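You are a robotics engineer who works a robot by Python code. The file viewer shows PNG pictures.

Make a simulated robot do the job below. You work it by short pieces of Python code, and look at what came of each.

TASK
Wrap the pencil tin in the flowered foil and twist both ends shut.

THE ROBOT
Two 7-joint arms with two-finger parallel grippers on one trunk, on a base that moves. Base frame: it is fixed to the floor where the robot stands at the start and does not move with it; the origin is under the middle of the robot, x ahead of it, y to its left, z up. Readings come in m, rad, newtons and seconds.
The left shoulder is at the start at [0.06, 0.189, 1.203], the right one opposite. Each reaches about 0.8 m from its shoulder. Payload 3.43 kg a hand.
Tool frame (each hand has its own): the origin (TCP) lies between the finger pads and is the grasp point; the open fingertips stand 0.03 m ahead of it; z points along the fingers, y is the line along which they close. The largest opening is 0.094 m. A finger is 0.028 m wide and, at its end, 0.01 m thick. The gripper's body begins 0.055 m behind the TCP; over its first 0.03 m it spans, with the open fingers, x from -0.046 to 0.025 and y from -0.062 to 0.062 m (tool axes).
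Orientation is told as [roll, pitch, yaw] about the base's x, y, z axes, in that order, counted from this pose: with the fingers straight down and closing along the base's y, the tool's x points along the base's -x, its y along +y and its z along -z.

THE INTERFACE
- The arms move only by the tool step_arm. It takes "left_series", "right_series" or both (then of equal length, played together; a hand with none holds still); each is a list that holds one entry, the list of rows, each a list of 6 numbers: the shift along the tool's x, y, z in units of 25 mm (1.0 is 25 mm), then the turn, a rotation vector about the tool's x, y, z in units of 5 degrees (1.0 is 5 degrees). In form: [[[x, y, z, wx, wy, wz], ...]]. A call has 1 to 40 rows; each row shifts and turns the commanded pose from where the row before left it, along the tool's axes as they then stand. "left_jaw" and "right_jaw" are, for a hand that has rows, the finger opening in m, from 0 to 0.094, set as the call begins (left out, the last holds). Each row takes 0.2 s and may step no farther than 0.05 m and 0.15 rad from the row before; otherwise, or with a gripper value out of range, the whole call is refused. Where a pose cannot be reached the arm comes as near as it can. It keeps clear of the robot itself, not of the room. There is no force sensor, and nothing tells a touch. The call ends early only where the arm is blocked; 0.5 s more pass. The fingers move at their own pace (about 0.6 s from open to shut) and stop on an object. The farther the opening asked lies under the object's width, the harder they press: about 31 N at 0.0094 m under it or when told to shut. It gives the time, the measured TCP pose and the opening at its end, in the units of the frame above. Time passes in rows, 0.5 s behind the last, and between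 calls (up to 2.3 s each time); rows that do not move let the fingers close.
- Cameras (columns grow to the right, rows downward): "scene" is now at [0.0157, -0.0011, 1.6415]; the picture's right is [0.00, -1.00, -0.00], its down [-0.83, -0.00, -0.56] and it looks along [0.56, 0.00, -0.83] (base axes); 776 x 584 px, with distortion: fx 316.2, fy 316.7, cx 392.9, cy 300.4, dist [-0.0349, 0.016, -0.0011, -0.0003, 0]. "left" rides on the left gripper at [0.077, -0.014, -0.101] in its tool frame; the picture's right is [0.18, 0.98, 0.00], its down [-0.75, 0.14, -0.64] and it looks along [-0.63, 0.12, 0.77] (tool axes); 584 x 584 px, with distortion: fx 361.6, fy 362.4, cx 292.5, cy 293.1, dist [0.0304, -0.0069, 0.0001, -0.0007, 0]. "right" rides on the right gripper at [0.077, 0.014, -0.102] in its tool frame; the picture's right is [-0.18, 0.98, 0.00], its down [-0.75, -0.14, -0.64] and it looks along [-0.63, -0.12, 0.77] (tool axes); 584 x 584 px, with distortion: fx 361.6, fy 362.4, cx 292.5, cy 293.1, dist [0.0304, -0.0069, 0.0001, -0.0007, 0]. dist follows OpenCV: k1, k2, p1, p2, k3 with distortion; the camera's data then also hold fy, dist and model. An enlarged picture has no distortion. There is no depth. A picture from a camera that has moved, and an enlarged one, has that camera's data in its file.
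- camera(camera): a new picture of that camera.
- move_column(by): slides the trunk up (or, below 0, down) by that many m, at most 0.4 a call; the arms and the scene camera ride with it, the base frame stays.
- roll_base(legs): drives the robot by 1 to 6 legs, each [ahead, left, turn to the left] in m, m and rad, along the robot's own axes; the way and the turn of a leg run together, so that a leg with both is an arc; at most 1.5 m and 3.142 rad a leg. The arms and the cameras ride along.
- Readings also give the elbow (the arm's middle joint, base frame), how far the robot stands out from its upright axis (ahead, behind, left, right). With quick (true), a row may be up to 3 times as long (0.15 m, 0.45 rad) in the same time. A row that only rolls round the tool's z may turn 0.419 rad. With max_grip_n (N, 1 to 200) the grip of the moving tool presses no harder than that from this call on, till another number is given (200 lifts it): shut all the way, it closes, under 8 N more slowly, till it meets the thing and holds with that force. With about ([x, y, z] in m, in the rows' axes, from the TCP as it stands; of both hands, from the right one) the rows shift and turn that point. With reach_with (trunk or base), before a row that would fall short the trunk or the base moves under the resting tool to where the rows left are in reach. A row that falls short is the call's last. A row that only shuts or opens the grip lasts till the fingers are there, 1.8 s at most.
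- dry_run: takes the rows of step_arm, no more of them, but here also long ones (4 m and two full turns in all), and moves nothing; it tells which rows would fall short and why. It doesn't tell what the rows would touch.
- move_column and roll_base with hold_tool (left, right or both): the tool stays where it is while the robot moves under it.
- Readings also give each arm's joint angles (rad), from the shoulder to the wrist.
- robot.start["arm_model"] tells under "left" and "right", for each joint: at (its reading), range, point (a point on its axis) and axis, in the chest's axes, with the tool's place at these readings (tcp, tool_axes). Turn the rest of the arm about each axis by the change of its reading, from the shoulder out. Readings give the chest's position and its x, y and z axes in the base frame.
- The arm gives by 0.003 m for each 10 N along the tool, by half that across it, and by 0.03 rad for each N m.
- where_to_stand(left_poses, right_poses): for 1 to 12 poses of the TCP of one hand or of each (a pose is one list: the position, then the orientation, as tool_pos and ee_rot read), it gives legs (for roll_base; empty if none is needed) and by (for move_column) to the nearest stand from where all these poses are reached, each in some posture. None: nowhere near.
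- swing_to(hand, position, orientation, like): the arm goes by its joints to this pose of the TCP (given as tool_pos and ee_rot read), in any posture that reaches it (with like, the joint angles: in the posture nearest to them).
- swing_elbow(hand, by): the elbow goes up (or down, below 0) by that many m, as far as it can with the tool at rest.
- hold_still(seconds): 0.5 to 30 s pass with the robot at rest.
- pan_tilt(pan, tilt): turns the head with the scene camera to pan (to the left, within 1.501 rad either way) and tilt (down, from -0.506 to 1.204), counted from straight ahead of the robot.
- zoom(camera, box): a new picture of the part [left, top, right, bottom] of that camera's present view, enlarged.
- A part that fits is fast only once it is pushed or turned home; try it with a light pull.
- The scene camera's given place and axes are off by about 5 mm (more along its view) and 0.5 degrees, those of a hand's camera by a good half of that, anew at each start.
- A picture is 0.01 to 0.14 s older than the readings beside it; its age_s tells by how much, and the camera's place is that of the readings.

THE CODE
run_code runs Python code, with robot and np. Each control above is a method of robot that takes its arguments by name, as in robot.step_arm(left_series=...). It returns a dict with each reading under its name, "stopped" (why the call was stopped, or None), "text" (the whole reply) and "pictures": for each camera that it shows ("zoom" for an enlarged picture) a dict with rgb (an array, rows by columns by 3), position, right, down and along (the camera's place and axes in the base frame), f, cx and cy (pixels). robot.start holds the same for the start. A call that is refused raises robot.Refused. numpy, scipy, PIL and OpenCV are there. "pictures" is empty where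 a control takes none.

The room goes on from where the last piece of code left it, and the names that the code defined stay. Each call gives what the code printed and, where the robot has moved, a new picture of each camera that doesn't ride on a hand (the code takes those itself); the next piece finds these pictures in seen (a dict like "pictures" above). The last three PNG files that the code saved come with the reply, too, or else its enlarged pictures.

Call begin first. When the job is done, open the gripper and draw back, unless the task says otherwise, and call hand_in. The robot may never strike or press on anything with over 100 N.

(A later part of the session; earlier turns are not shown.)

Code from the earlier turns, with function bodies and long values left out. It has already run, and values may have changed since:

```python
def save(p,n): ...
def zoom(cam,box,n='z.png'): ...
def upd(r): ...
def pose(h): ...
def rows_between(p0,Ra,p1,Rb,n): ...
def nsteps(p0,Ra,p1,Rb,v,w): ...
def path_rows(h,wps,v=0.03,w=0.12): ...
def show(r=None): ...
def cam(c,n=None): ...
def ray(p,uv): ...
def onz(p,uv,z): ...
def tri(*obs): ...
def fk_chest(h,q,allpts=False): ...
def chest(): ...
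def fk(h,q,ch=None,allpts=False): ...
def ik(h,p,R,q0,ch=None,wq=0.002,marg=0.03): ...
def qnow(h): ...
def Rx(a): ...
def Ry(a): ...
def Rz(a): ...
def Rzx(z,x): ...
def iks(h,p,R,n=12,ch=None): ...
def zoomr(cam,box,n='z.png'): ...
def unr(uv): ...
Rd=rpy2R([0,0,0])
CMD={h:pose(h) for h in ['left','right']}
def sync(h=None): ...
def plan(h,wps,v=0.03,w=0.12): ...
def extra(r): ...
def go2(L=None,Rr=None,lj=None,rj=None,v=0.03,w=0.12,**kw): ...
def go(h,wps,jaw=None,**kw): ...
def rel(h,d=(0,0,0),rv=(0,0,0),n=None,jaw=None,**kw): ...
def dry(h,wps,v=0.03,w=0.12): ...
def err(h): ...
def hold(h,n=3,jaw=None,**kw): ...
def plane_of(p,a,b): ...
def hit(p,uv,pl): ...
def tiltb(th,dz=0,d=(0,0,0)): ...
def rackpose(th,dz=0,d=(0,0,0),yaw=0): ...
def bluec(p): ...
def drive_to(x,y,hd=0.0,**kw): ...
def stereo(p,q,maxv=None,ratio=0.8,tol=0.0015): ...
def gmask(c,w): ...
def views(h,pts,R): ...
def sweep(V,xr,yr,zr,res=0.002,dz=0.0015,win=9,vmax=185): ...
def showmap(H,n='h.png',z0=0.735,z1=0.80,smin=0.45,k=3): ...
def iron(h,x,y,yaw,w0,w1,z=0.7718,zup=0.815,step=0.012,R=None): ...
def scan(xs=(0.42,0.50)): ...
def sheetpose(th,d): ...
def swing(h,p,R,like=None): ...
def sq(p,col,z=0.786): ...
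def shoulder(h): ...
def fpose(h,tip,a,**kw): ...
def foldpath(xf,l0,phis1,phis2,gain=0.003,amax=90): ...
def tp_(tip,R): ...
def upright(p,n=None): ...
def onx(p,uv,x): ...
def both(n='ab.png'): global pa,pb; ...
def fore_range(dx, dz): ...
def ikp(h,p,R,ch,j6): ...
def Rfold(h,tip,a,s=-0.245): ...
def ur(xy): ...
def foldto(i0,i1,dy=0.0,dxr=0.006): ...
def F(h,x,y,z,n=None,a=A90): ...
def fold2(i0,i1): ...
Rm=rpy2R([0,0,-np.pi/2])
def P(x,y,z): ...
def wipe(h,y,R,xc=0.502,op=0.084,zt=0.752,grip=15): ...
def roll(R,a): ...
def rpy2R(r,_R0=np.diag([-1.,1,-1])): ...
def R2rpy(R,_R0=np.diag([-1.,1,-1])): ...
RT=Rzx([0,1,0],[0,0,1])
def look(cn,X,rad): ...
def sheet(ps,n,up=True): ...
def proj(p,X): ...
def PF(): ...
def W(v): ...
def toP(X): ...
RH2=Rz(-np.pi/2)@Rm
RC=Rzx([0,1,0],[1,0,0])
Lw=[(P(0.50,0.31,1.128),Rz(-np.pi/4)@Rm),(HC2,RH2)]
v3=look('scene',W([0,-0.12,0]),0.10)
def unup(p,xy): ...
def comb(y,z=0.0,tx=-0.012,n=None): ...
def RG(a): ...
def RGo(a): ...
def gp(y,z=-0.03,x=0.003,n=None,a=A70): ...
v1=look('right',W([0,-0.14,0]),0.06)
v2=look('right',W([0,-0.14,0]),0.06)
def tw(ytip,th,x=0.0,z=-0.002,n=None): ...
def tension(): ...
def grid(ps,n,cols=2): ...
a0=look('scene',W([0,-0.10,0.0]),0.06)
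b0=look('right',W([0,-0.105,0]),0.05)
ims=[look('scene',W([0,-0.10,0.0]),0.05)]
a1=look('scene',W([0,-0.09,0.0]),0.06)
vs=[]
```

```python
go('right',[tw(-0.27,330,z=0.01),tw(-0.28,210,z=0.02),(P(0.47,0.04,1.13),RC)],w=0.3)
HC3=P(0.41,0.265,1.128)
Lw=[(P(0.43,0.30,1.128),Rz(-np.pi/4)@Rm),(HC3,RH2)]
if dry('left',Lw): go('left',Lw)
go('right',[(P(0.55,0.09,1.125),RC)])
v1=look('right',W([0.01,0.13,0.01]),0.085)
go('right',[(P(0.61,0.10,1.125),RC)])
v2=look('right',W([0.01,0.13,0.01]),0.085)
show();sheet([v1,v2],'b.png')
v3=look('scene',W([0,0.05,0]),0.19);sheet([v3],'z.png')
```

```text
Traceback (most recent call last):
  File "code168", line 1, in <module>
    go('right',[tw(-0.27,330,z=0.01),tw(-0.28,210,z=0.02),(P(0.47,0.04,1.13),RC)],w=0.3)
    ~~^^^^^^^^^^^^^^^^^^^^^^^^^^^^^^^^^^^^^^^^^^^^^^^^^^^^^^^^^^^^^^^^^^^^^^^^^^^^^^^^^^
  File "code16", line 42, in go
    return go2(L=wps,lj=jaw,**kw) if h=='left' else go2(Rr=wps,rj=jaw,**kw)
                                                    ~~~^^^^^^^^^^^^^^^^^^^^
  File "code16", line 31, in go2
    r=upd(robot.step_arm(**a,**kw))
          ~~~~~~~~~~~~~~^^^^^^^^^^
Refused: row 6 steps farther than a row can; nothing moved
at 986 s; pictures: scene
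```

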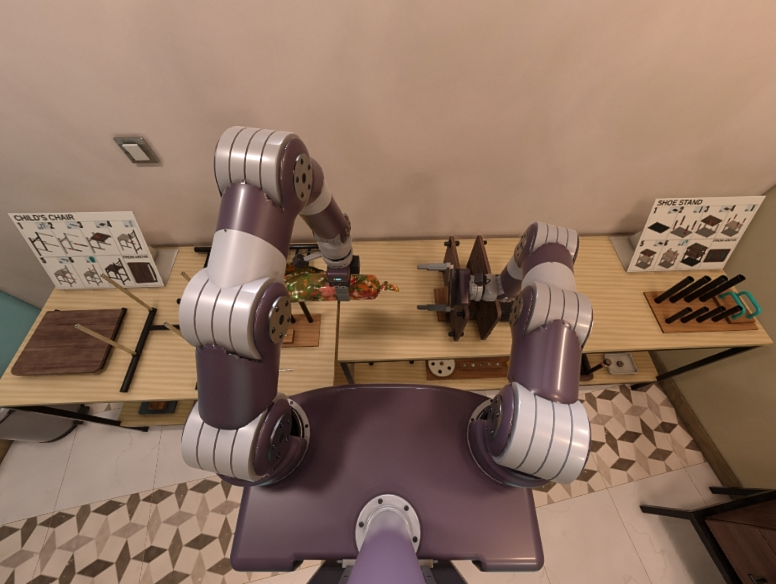

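```python
go('right',[tw(-0.27,330,z=0.01),tw(-0.28,210,z=0.02),(P(0.47,0.04,1.13),RC)],w=0.14)
HC3=P(0.41,0.265,1.128)
Lw=[(P(0.43,0.30,1.128),Rz(-np.pi/4)@Rm),(HC3,RH2)]
if dry('left',Lw): go('left',Lw)
go('right',[(P(0.54,0.09,1.125),RC)])
v1=look('right',W([0.01,0.13,0.01]),0.085)
go('right',[(P(0.59,0.10,1.125),RC)])
v2=look('right',W([0.01,0.13,0.01]),0.085)
show();sheet([v1,v2],'b.png')
v3=look('scene',W([0,0.05,0]),0.19);sheet([v3],'z.png')
```

```text
left 14 every row is in reach
t 999.0 stopped None
  left [0.4092, 0.2664, 1.1283] [0.003, -0.006, -3.138] w 0.0562 q [-0.38, 0.702, 0.194, 1.943, 0.019, 0.304, -2.78]
  right [0.59, 0.1006, 1.1246] [-1.571, -0.004, -3.139] w 0.0938 q [0.244, 1.972, -0.164, 0.382, -1.716, -1.768, -0.634]
at 999 s; pictures: scene, b.png, z.png
```

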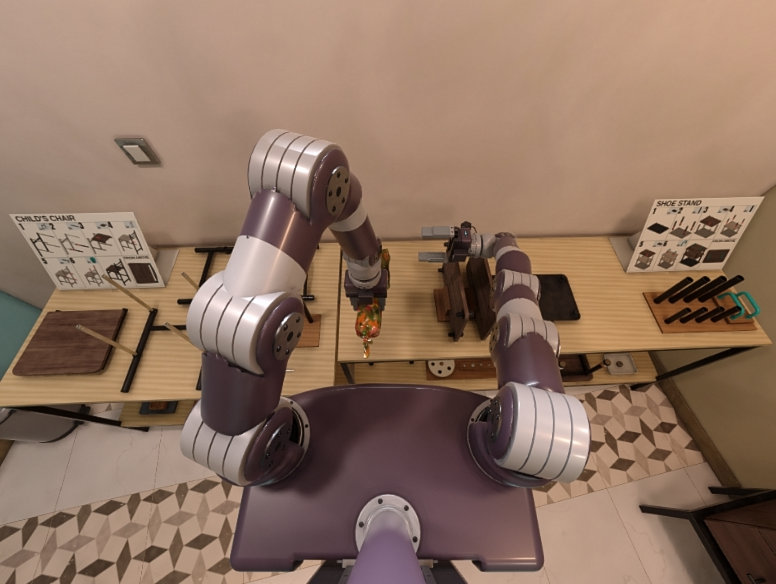

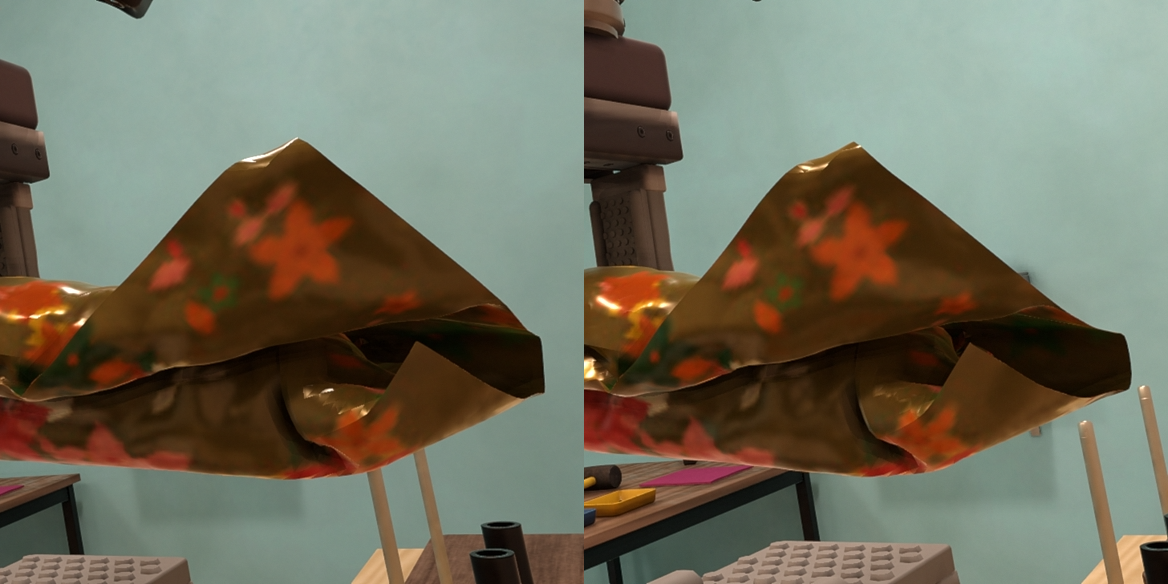

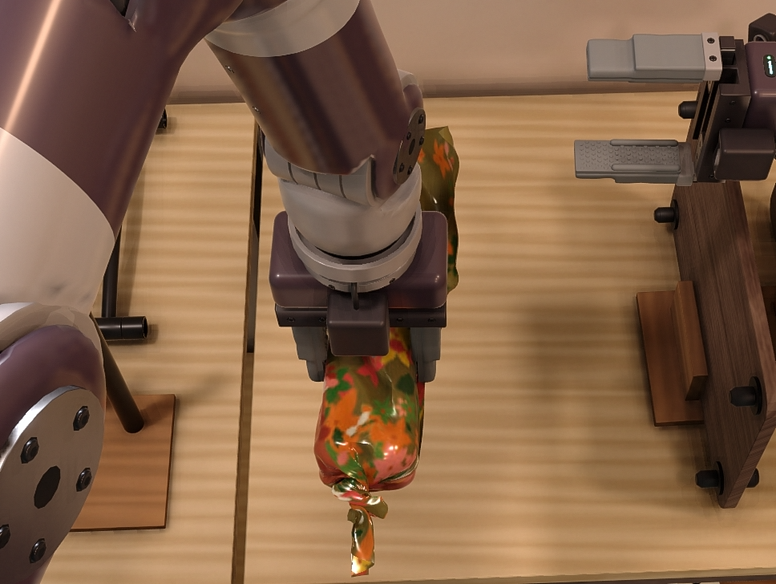

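```python
for nm,a,b in [('peak',(297,139),(272,143)),('f1 corner',(416,342),(385,343)),('near top',(541,338),(542,336)),('near low',(544,392),(546,386)),('ruck',(355,472),(338,470)),('edge',(20,398),(25,392))]:
    X,e=tri((v1,unup(v1,a)),(v2,unup(v2,b)));print(nm,toP(X).round(3),e)
HC3=P(0.37,0.265,1.128)
go2([(HC3,RH2)],[(P(0.46,0.10,1.115),RC)])
show()
print(dry('right',[comb(0.058,0.0,0.10),comb(0.058,0.0,-0.005),comb(0.20,0.0,-0.005)]))
```

```text
peak [0.04  0.147 0.047] [0.0005, 0.0005]
f1 corner [ 0.025  0.161 -0.008] [0.0006, 0.0006]
near top [-0.042  0.181 -0.013] [0.0003, 0.0003]
near low [-0.046  0.178 -0.029] [0.0008, 0.0008]
ruck [ 0.019  0.139 -0.04 ] [0.0005, 0.0005]
edge [ 0.051  0.058 -0.008] [0.0008, 0.0008]
t 1000.4 stopped None
  left [0.3687, 0.2661, 1.1286] [0.003, -0.006, -3.138] w 0.0562 q [-0.422, 0.635, 0.251, 2.059, 0.03, 0.199, -2.747]
  right [0.4589, 0.1004, 1.114] [-1.573, -0.002, 3.136] w 0.0938 q [0.319, 1.372, 0.305, 1.234, -1.876, -1.641, -1.351]
right 11 every row is in reach
True
at 1000 s; pictures: scene
```

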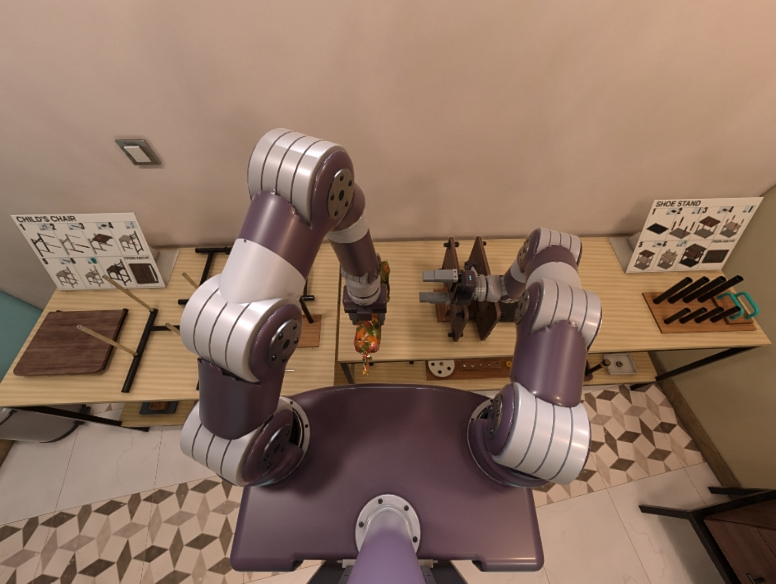

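```python
go('right',[comb(0.066,-0.002,0.10)],0.082,max_grip_n=8)
go('right',[comb(0.066,-0.002,0.05,5),comb(0.066,-0.002,-0.008,6)]);print(tension())
b0=robot.camera(camera='right')['pictures']['right']
go('right',[comb(0.07,-0.003,-0.008,n=3)],0.068)
go('right',[comb(0.114,-0.003,-0.008,n=12)]);print(tension())
b1=robot.camera(camera='right')['pictures']['right']
go('right',[comb(0.118,-0.003,-0.008,n=4)],0.042);print(tension())
go('right',[comb(0.126,-0.003,-0.008,n=5)],0.022);print(tension())
b2=robot.camera(camera='right')['pictures']['right']
sheet([b0,b1,b2],'b.png');sheet([look('scene',W([0.02,0.13,0]),0.09)],'z.png')
```

```text
holder [-3.1  0.2 -0.1] twister [-0.7 -0.9  0.6] w 0.0819 j7 -1.49
holder [-3.2  0.3 -0.1] twister [-0.3 -1.2 -0.2] w 0.0679 j7 -1.31
holder [-3.2  0.4  0. ] twister [0.2 1.2 0.9] w 0.0502 j7 -1.30
holder [-3.2  0.3  0.1] twister [-1.8 -0.9  0.9] w 0.0266 j7 -1.27
at 1012 s; pictures: scene, b.png, z.png
```

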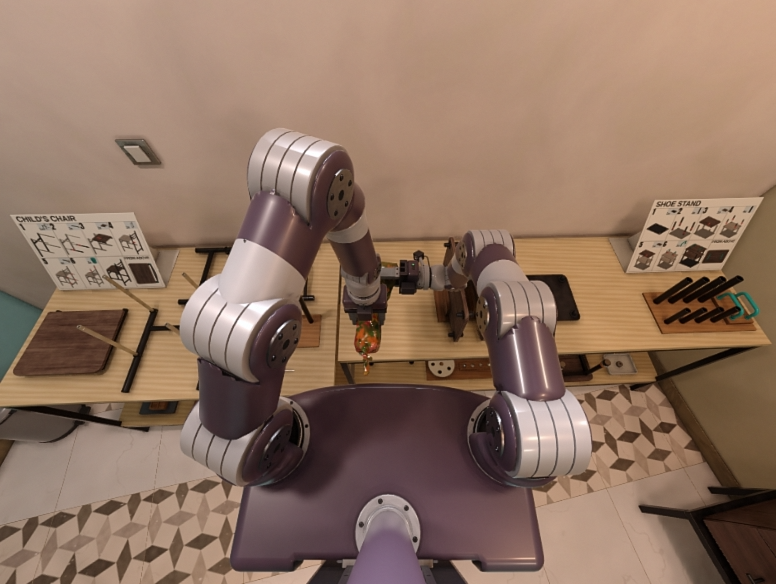

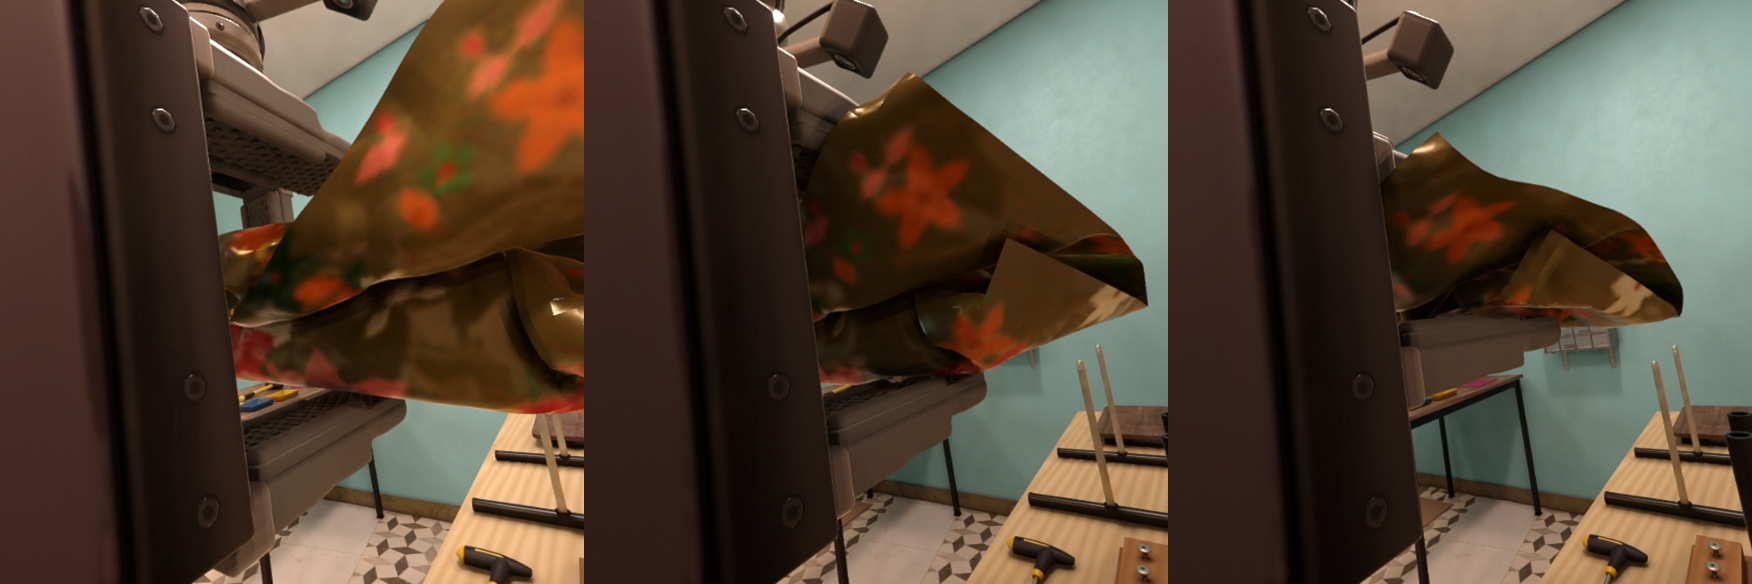

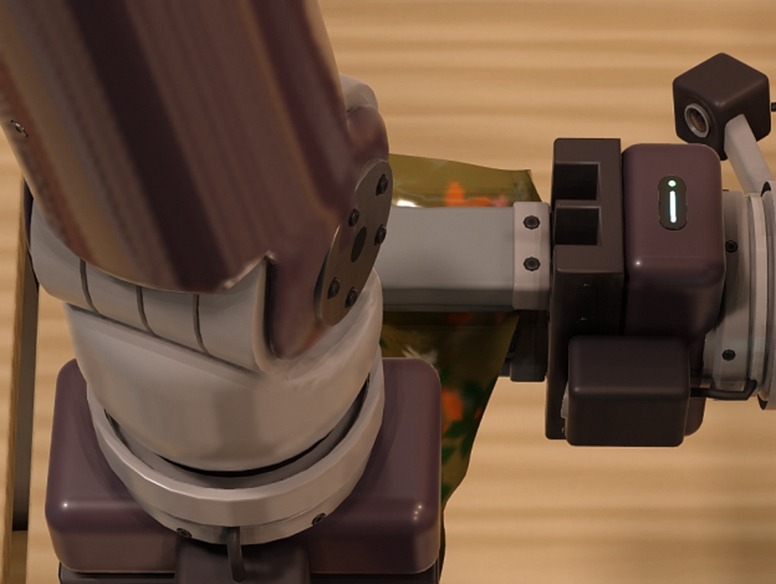

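```python
go('right',[comb(0.130,-0.003,-0.003,n=7)],0.010);print(tension())
b0=robot.camera(camera='right')['pictures']['right']
for y_ in (0.145,0.16,0.175):
    go('right',[comb(y_,-0.003,-0.001,n=6)]);print(y_,tension())
b1=robot.camera(camera='right')['pictures']['right']
a1=look('scene',W([0.02,0.14,0]),0.09)
sheet([b0,b1],'b.png');sheet([a1],'z.png')
```

```text
holder [-3.1  0.3  0. ] twister [ 0.1 -0.4  0.7] w 0.0103 j7 -1.26
0.145 holder [-3.2  0.4 -0.1] twister [-0.9  0.4  1.8] w 0.0102 j7 -1.19
0.16 holder [-3.1  0.2 -0.1] twister [0.8 0.4 0.6] w 0.0102 j7 -1.13
0.175 holder [-3.2  0.3 -0.1] twister [-2.2  0.   0. ] w 0.0102 j7 -1.06
at 1019 s; pictures: scene, b.png, z.png
```

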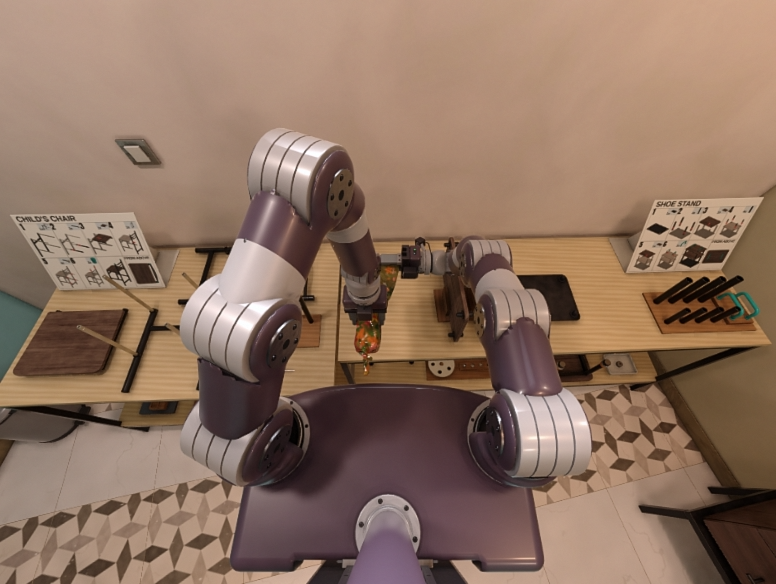

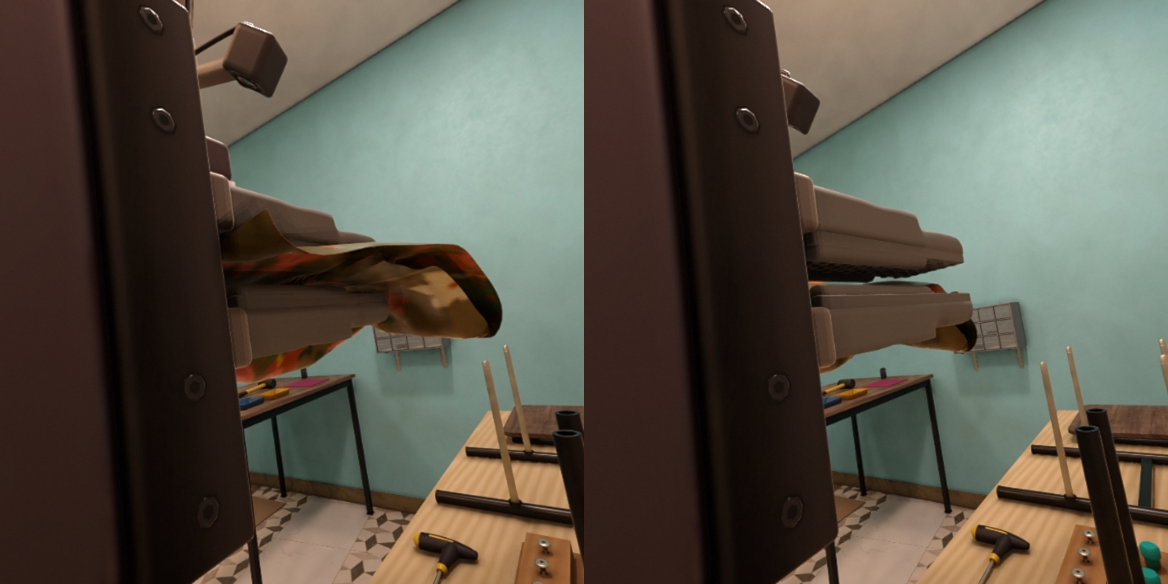

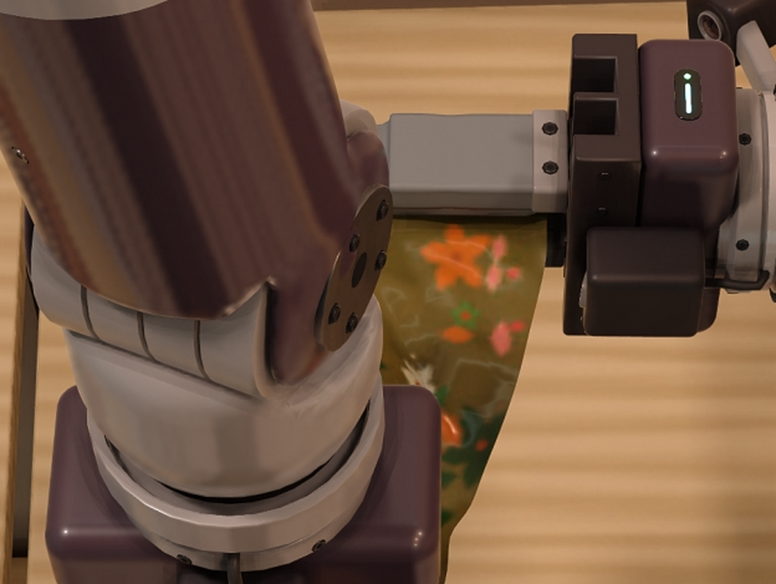

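```python
go('right',[comb(0.205,-0.003,0.0,n=8)])
go('right',[comb(0.205,0.0,0.10,n=6),comb(0.19,0.012,0.14,n=4)],0.094)
v1=look('right',W([0.01,0.13,0.0]),0.085)
go('right',[(P(0.45,0.0,1.14),RC)])
Rp=rpy2R([0,0,np.pi/2])
Lw=[(P(0.43,0.30,1.128),Rz(-np.pi/4)@Rm),(P(0.46,0.33,1.128),Rm),(P(0.49,0.33,1.128),Rd),(P(0.46,0.33,1.128),Rp)]
if dry('left',Lw[:3]): go('left',Lw[:3])
a0=look('scene',W([0,0.11,0]),0.10)
if dry('left',Lw[3:]): go('left',Lw[3:])
go('right',[(P(0.45,0.05,1.14),RT)])
v2=look('right',W([0,0.15,0]),0.08)
a1=look('scene',W([0,0.10,0]),0.10)
sheet([v1,v2],'b.png');sheet([a0,a1],'z.png');show()
```

```text
left 28 every row is in reach
left 14 every row is in reach
t 1037.9 stopped None
  left [0.4611, 0.3314, 1.1274] [0.003, -0.003, 1.565] w 0.0567 q [-0.182, 0.731, 0.244, 1.772, -0.005, 0.396, 1.751]
  right [0.4506, 0.0521, 1.1399] [2.517, 1.566, 0.942] w 0.0936 q [0.438, 1.185, 0.572, 1.063, -1.984, -1.705, -2.852]
at 1038 s; pictures: scene, b.png, z.png
```

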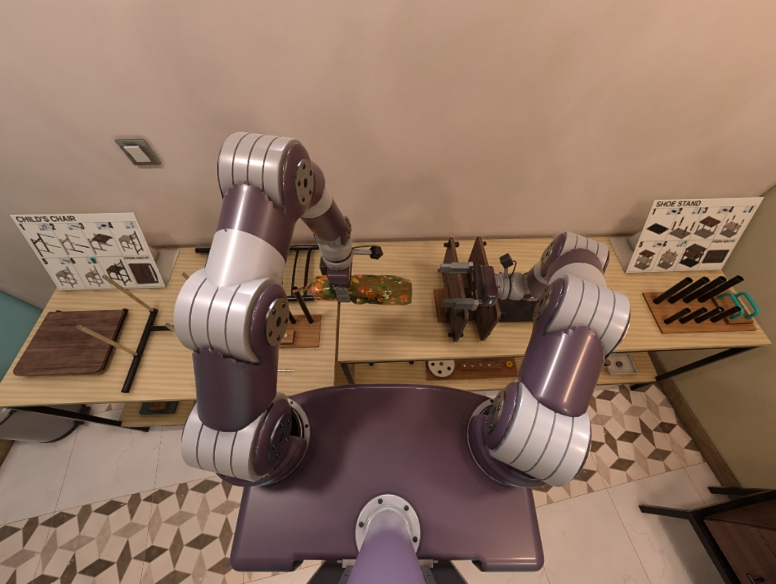

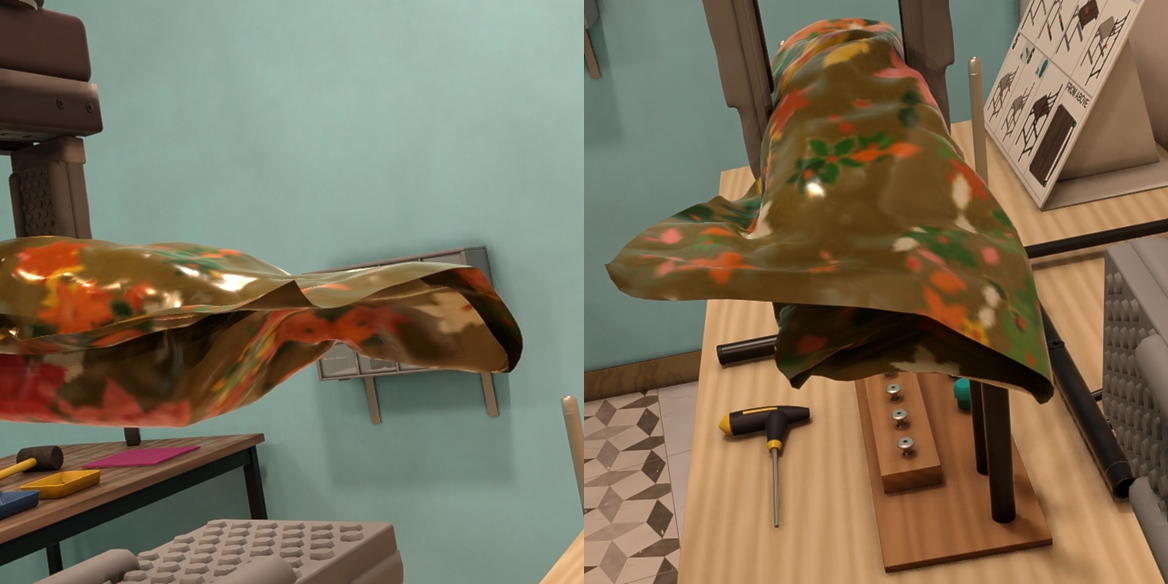

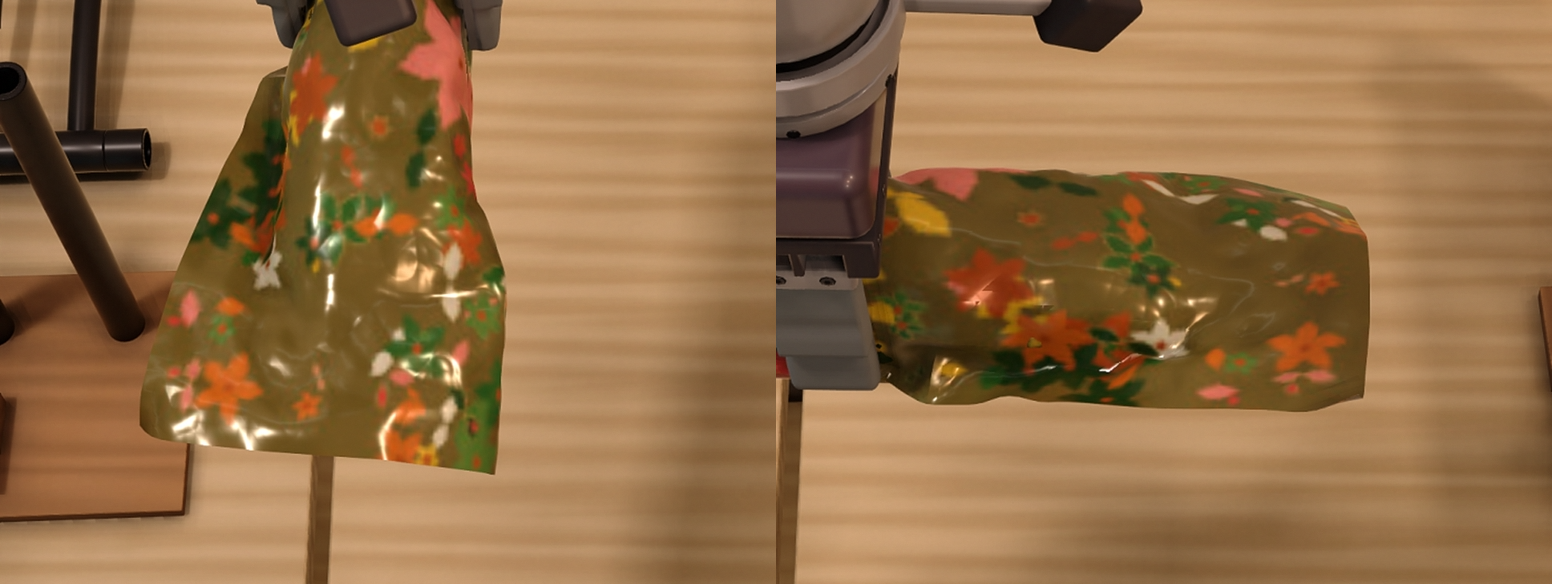

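```python
REF={'R':Rp}
def PF():
    p,R=CMD['left'];Q=R@REF['R'].T;return p+Q@np.array([0,0,-0.018]),Q
print(PF())
A55=np.radians(55)
wps=[(P(0.455,0.05,1.2),RG(np.radians(25))@Rz(np.pi/2)),gp(-0.20,0.07,0.003,a=A55),gp(-0.14,0.03,0.003,a=A55)]
if dry('right',wps):
    r=go('right',wps,0.094);show()
b0=robot.camera(camera='right')['pictures']['right']
a1=look('scene',W([0,-0.10,0.04]),0.12)
sheet([a1],'z.png');sheet([b0],'b.png')
```

```text
(array([0.46, 0.33, 1.11]), array([[1., 0., 0.],
       [0., 1., 0.],
       [0., 0., 1.]]))
right 31 every row is in reach
t 1045.1 stopped None
  left [0.4602, 0.3323, 1.1268] [0.003, -0.001, 1.565] w 0.0567 q [-0.182, 0.731, 0.244, 1.772, -0.005, 0.396, 1.751]
  right [0.4645, 0.1748, 1.1651] [0.001, -0.61, 1.57] w 0.0936 q [-0.086, 0.702, 0.293, 1.747, -2.014, -0.684, 0.656]
at 1045 s; pictures: scene, z.png, b.png
```

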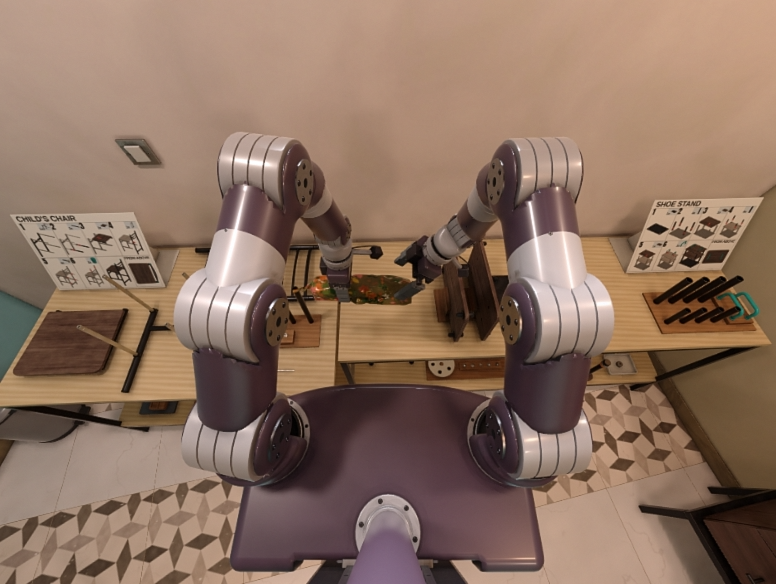

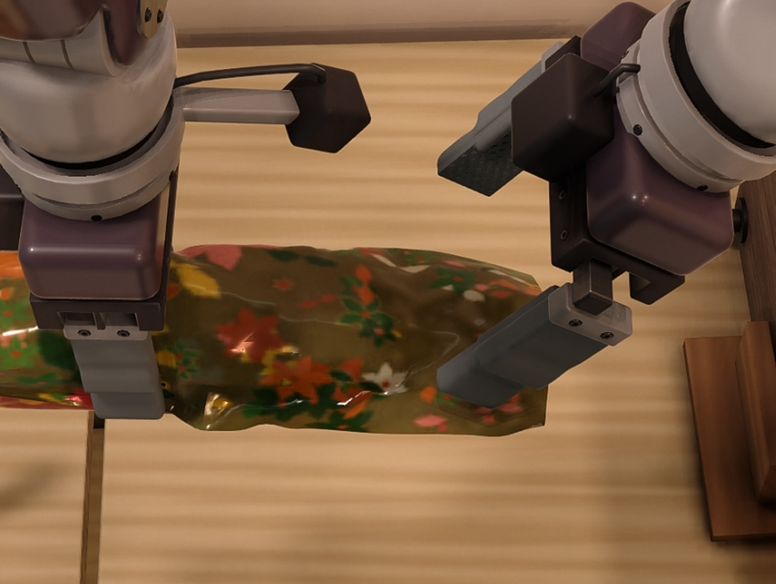

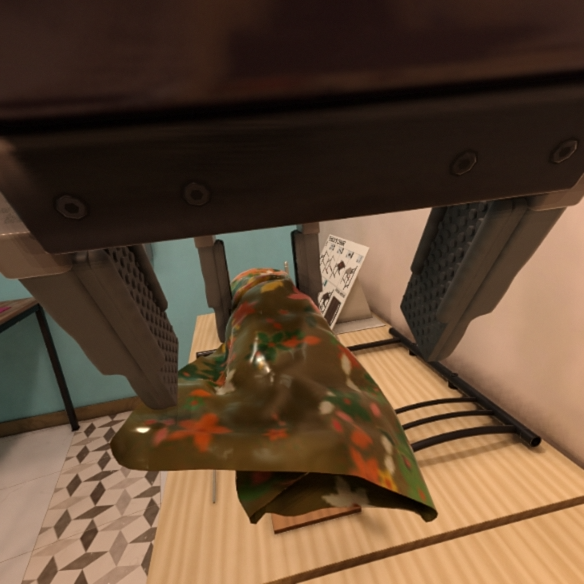

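```python
go('right',[gp(-0.122,0.015,0.005,n=4,a=A55),gp(-0.096,-0.04,0.005,n=12,a=A55)]);print(tension())
b0=robot.camera(camera='right')['pictures']['right']
a0=look('scene',W([0,-0.10,0.03]),0.10)
go('right',[gp(-0.112,-0.042,0.003,n=6,a=A55)],0.074,max_grip_n=8);print(tension())
b1=robot.camera(camera='right')['pictures']['right']
go('right',[gp(-0.116,-0.042,0.001,n=7,a=A55)],0.05);print(tension())
b2=robot.camera(camera='right')['pictures']['right']
a1=look('scene',W([0,-0.10,0.03]),0.10)
sheet([a0,a1],'z.png');sheet([b0,b1,b2],'b.png')
```

```text
holder [ 0.1  2.4 -1.2] twister [ 1.2  2.6 -0.3] w 0.0936 j7 0.54
holder [ 0.   2.2 -1.2] twister [1.1 0.6 0.5] w 0.0726 j7 0.51
holder [ 0.1  2.2 -1.2] twister [ 1.4  1.5 -0.8] w 0.0500 j7 0.50
at 1053 s; pictures: scene, z.png, b.png
```

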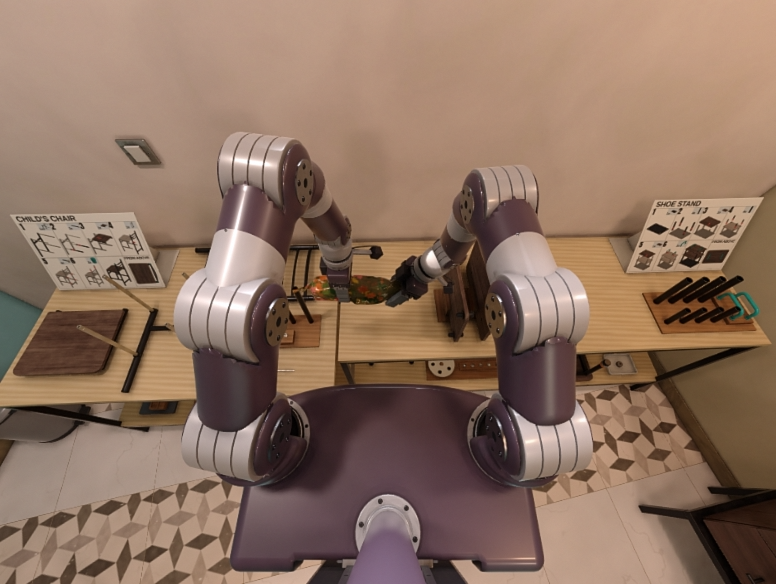

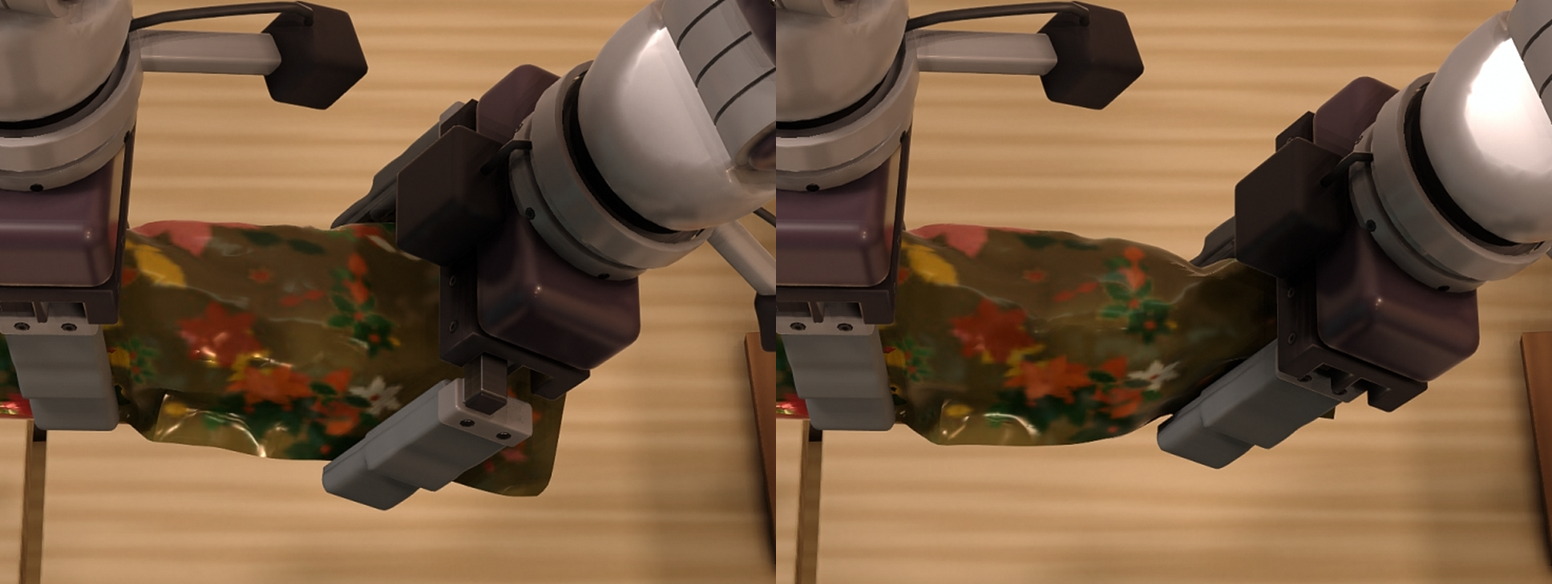

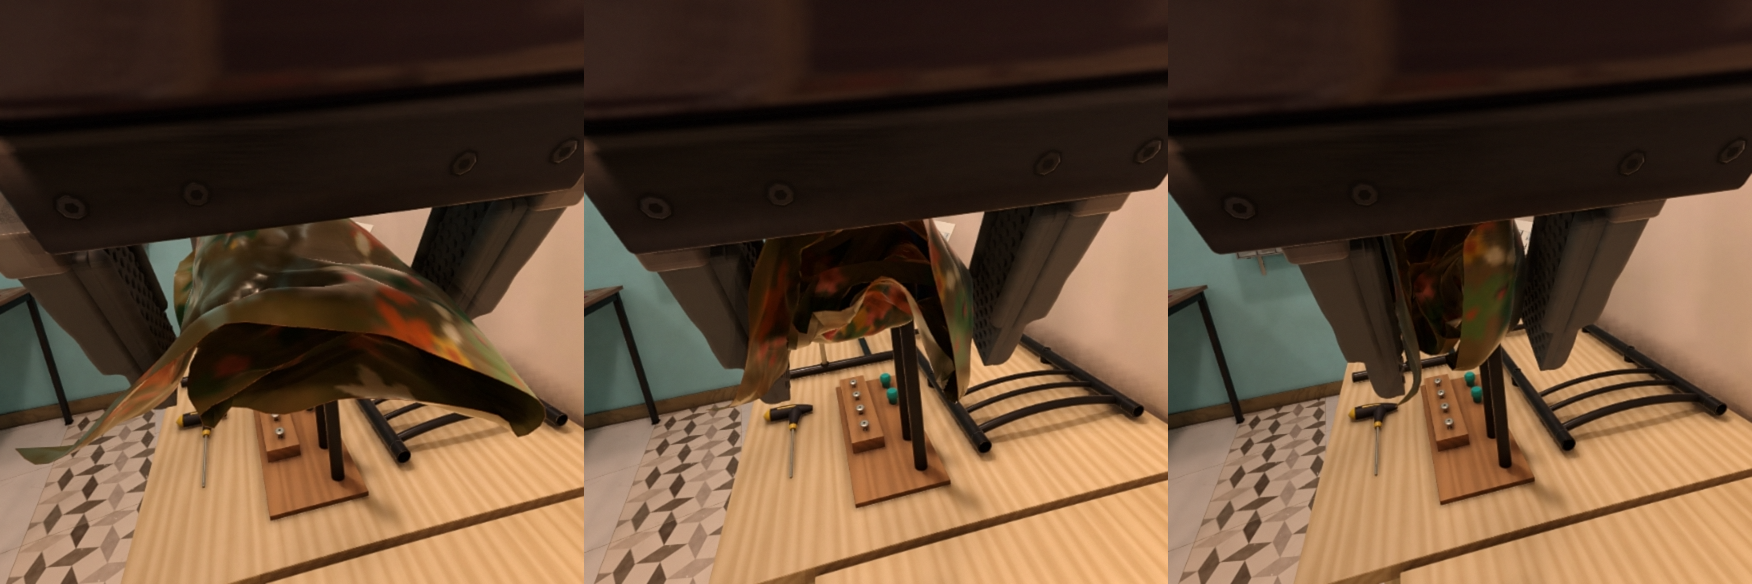

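```python
go('right',[gp(-0.132,-0.042,0.0,n=7,a=A55)]);print(tension())
go('right',[gp(-0.132,-0.042,0.0,n=8,a=A55)],0.024);print(tension())
hold('right',4,0.075)
go('right',[gp(-0.21,0.04,0.0,n=8,a=A55)])
wps=[(P(0.455,0.03,1.18),RG(np.radians(25))@Rz(np.pi/2)),(P(0.46,0.05,1.125),RC)]
if dry('right',wps): r=go('right',wps,0.094)
v1=look('right',W([0,-0.15,0]),0.065)
go('right',[(P(0.46,0.05,1.125),RT)],w=0.3)
v2=look('right',W([0,-0.15,0]),0.065)
a1=look('scene',W([0,-0.11,0.0]),0.08)
sheet([a1],'z.png');sheet([v1,v2],'b.png');show()
```

```text
holder [ 0.1  2.1 -1.2] twister [ 1.3  0.6 -0.2] w 0.0500 j7 0.48
holder [ 0.1  2.2 -1.1] twister [1.5 0.6 0. ] w 0.0233 j7 0.47
right 18 every row is in reach
t 1068.6 stopped None
  left [0.46, 0.33, 1.127] [0.003, -0.004, 1.567] w 0.0564 q [-0.182, 0.726, 0.243, 1.775, -0.005, 0.401, 1.751]
  right [0.4609, 0.051, 1.1246] [-3.127, 1.567, 1.584] w 0.0936 q [0.431, 1.269, 0.532, 0.979, -1.976, -1.719, -2.815]
at 1069 s; pictures: scene, z.png, b.png
```

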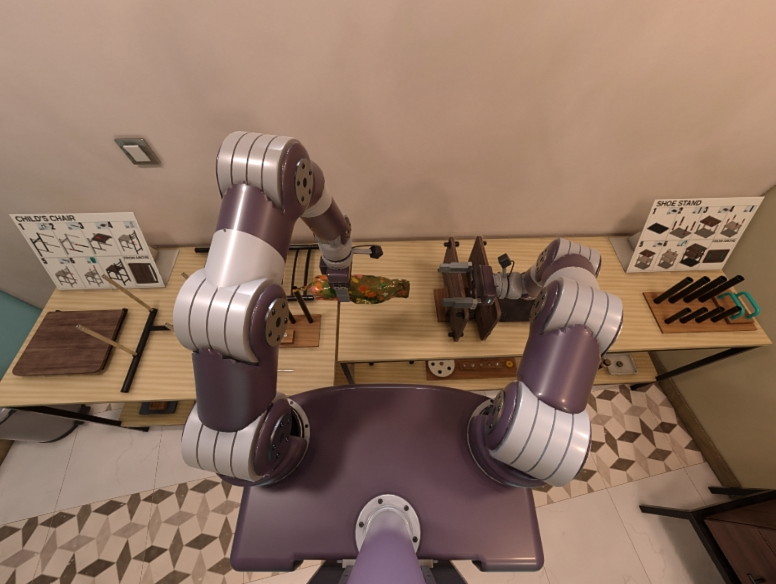

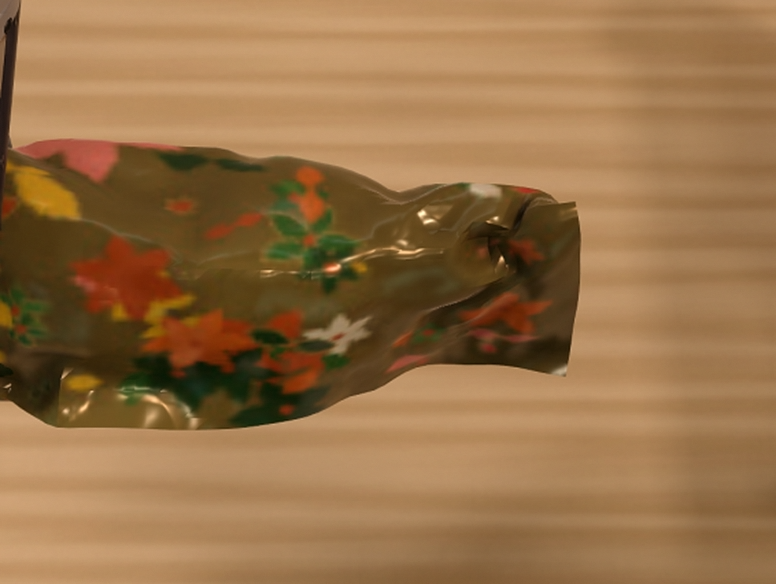

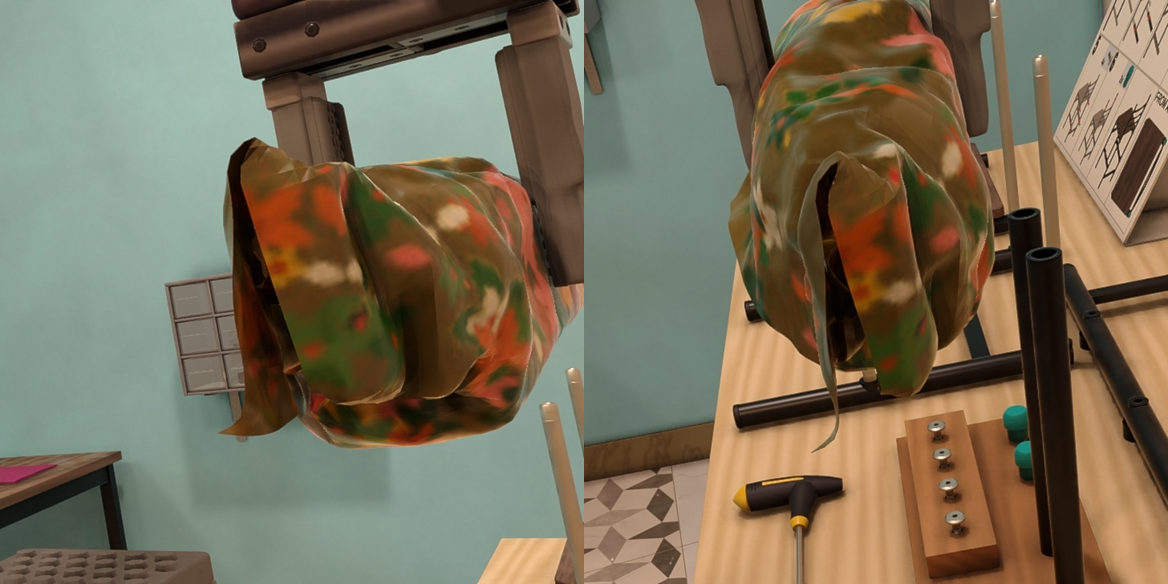

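```python
for nm,a,b in [('top rim',(247,140),(254,152)),('wing corner',(219,432),(229,451)),('low rim',(310,392),(298,392))]:
    X,e=tri((v1,unup(v1,a)),(v2,unup(v2,b)));print(nm,toP(X).round(3),e)
go('right',[tw(-0.24,0,z=-0.003)])
go('right',[tw(-0.24,135,z=-0.003),tw(-0.24,270,z=-0.003)],w=0.3)
go('right',[tw(-0.19,270,z=-0.003)])
b0=robot.camera(camera='right')['pictures']['right']
sheet([b0],'b.png');show()
```

```text
top rim [-0.    -0.161  0.033] [0.0013, 0.0013]
wing corner [-0.019 -0.162 -0.028] [0.0022, 0.0022]
low rim [-0.001 -0.151 -0.023] [0.002, 0.002]
t 1073.9 stopped None
  left [0.4611, 0.3299, 1.1269] [0.003, -0.004, 1.567] w 0.0564 q [-0.182, 0.724, 0.243, 1.775, -0.005, 0.4, 1.751]
  right [0.4594, 0.1097, 1.1074] [1.571, 0.003, -0.001] w 0.0936 q [0.298, 1.442, 0.19, 1.306, -1.861, -1.63, 1.77]
at 1074 s; pictures: scene, b.png
```

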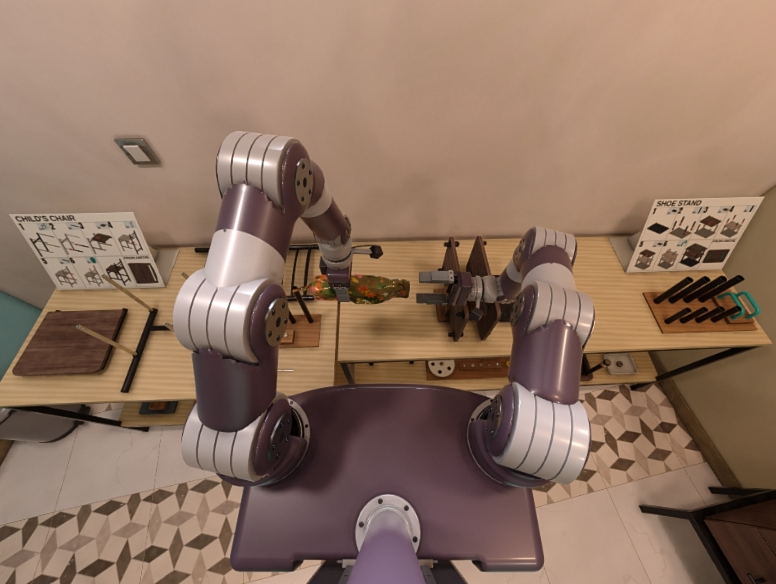

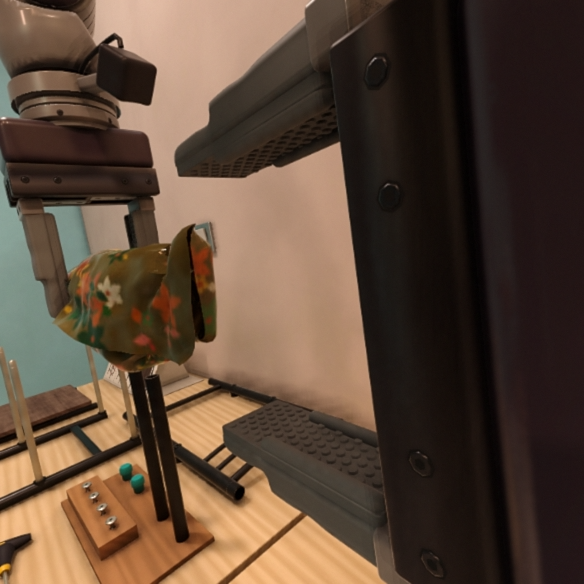

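```python
go('right',[tw(-0.136,270,x=-0.003,z=0.002,n=10)])
b0=robot.camera(camera='right')['pictures']['right']
hold('right',7,0.042,max_grip_n=10);print(tension())
b1=robot.camera(camera='right')['pictures']['right']
a0=look('scene',W([0,-0.12,0.0]),0.06)
hold('right',6,0.022);print(tension())
b2=robot.camera(camera='right')['pictures']['right']
a1=look('scene',W([0,-0.12,0.0]),0.06)
sheet([a0,a1],'z.png');sheet([b0,b1,b2],'b.png')
```

```text
holder [ 0.4  1.2 -0.4] twister [0.4 0.9 0.7] w 0.0416 j7 1.72
holder [ 0.4  1.2 -0.4] twister [0.8 0.1 0.2] w 0.0214 j7 1.73
at 1084 s; pictures: scene, z.png, b.png
```

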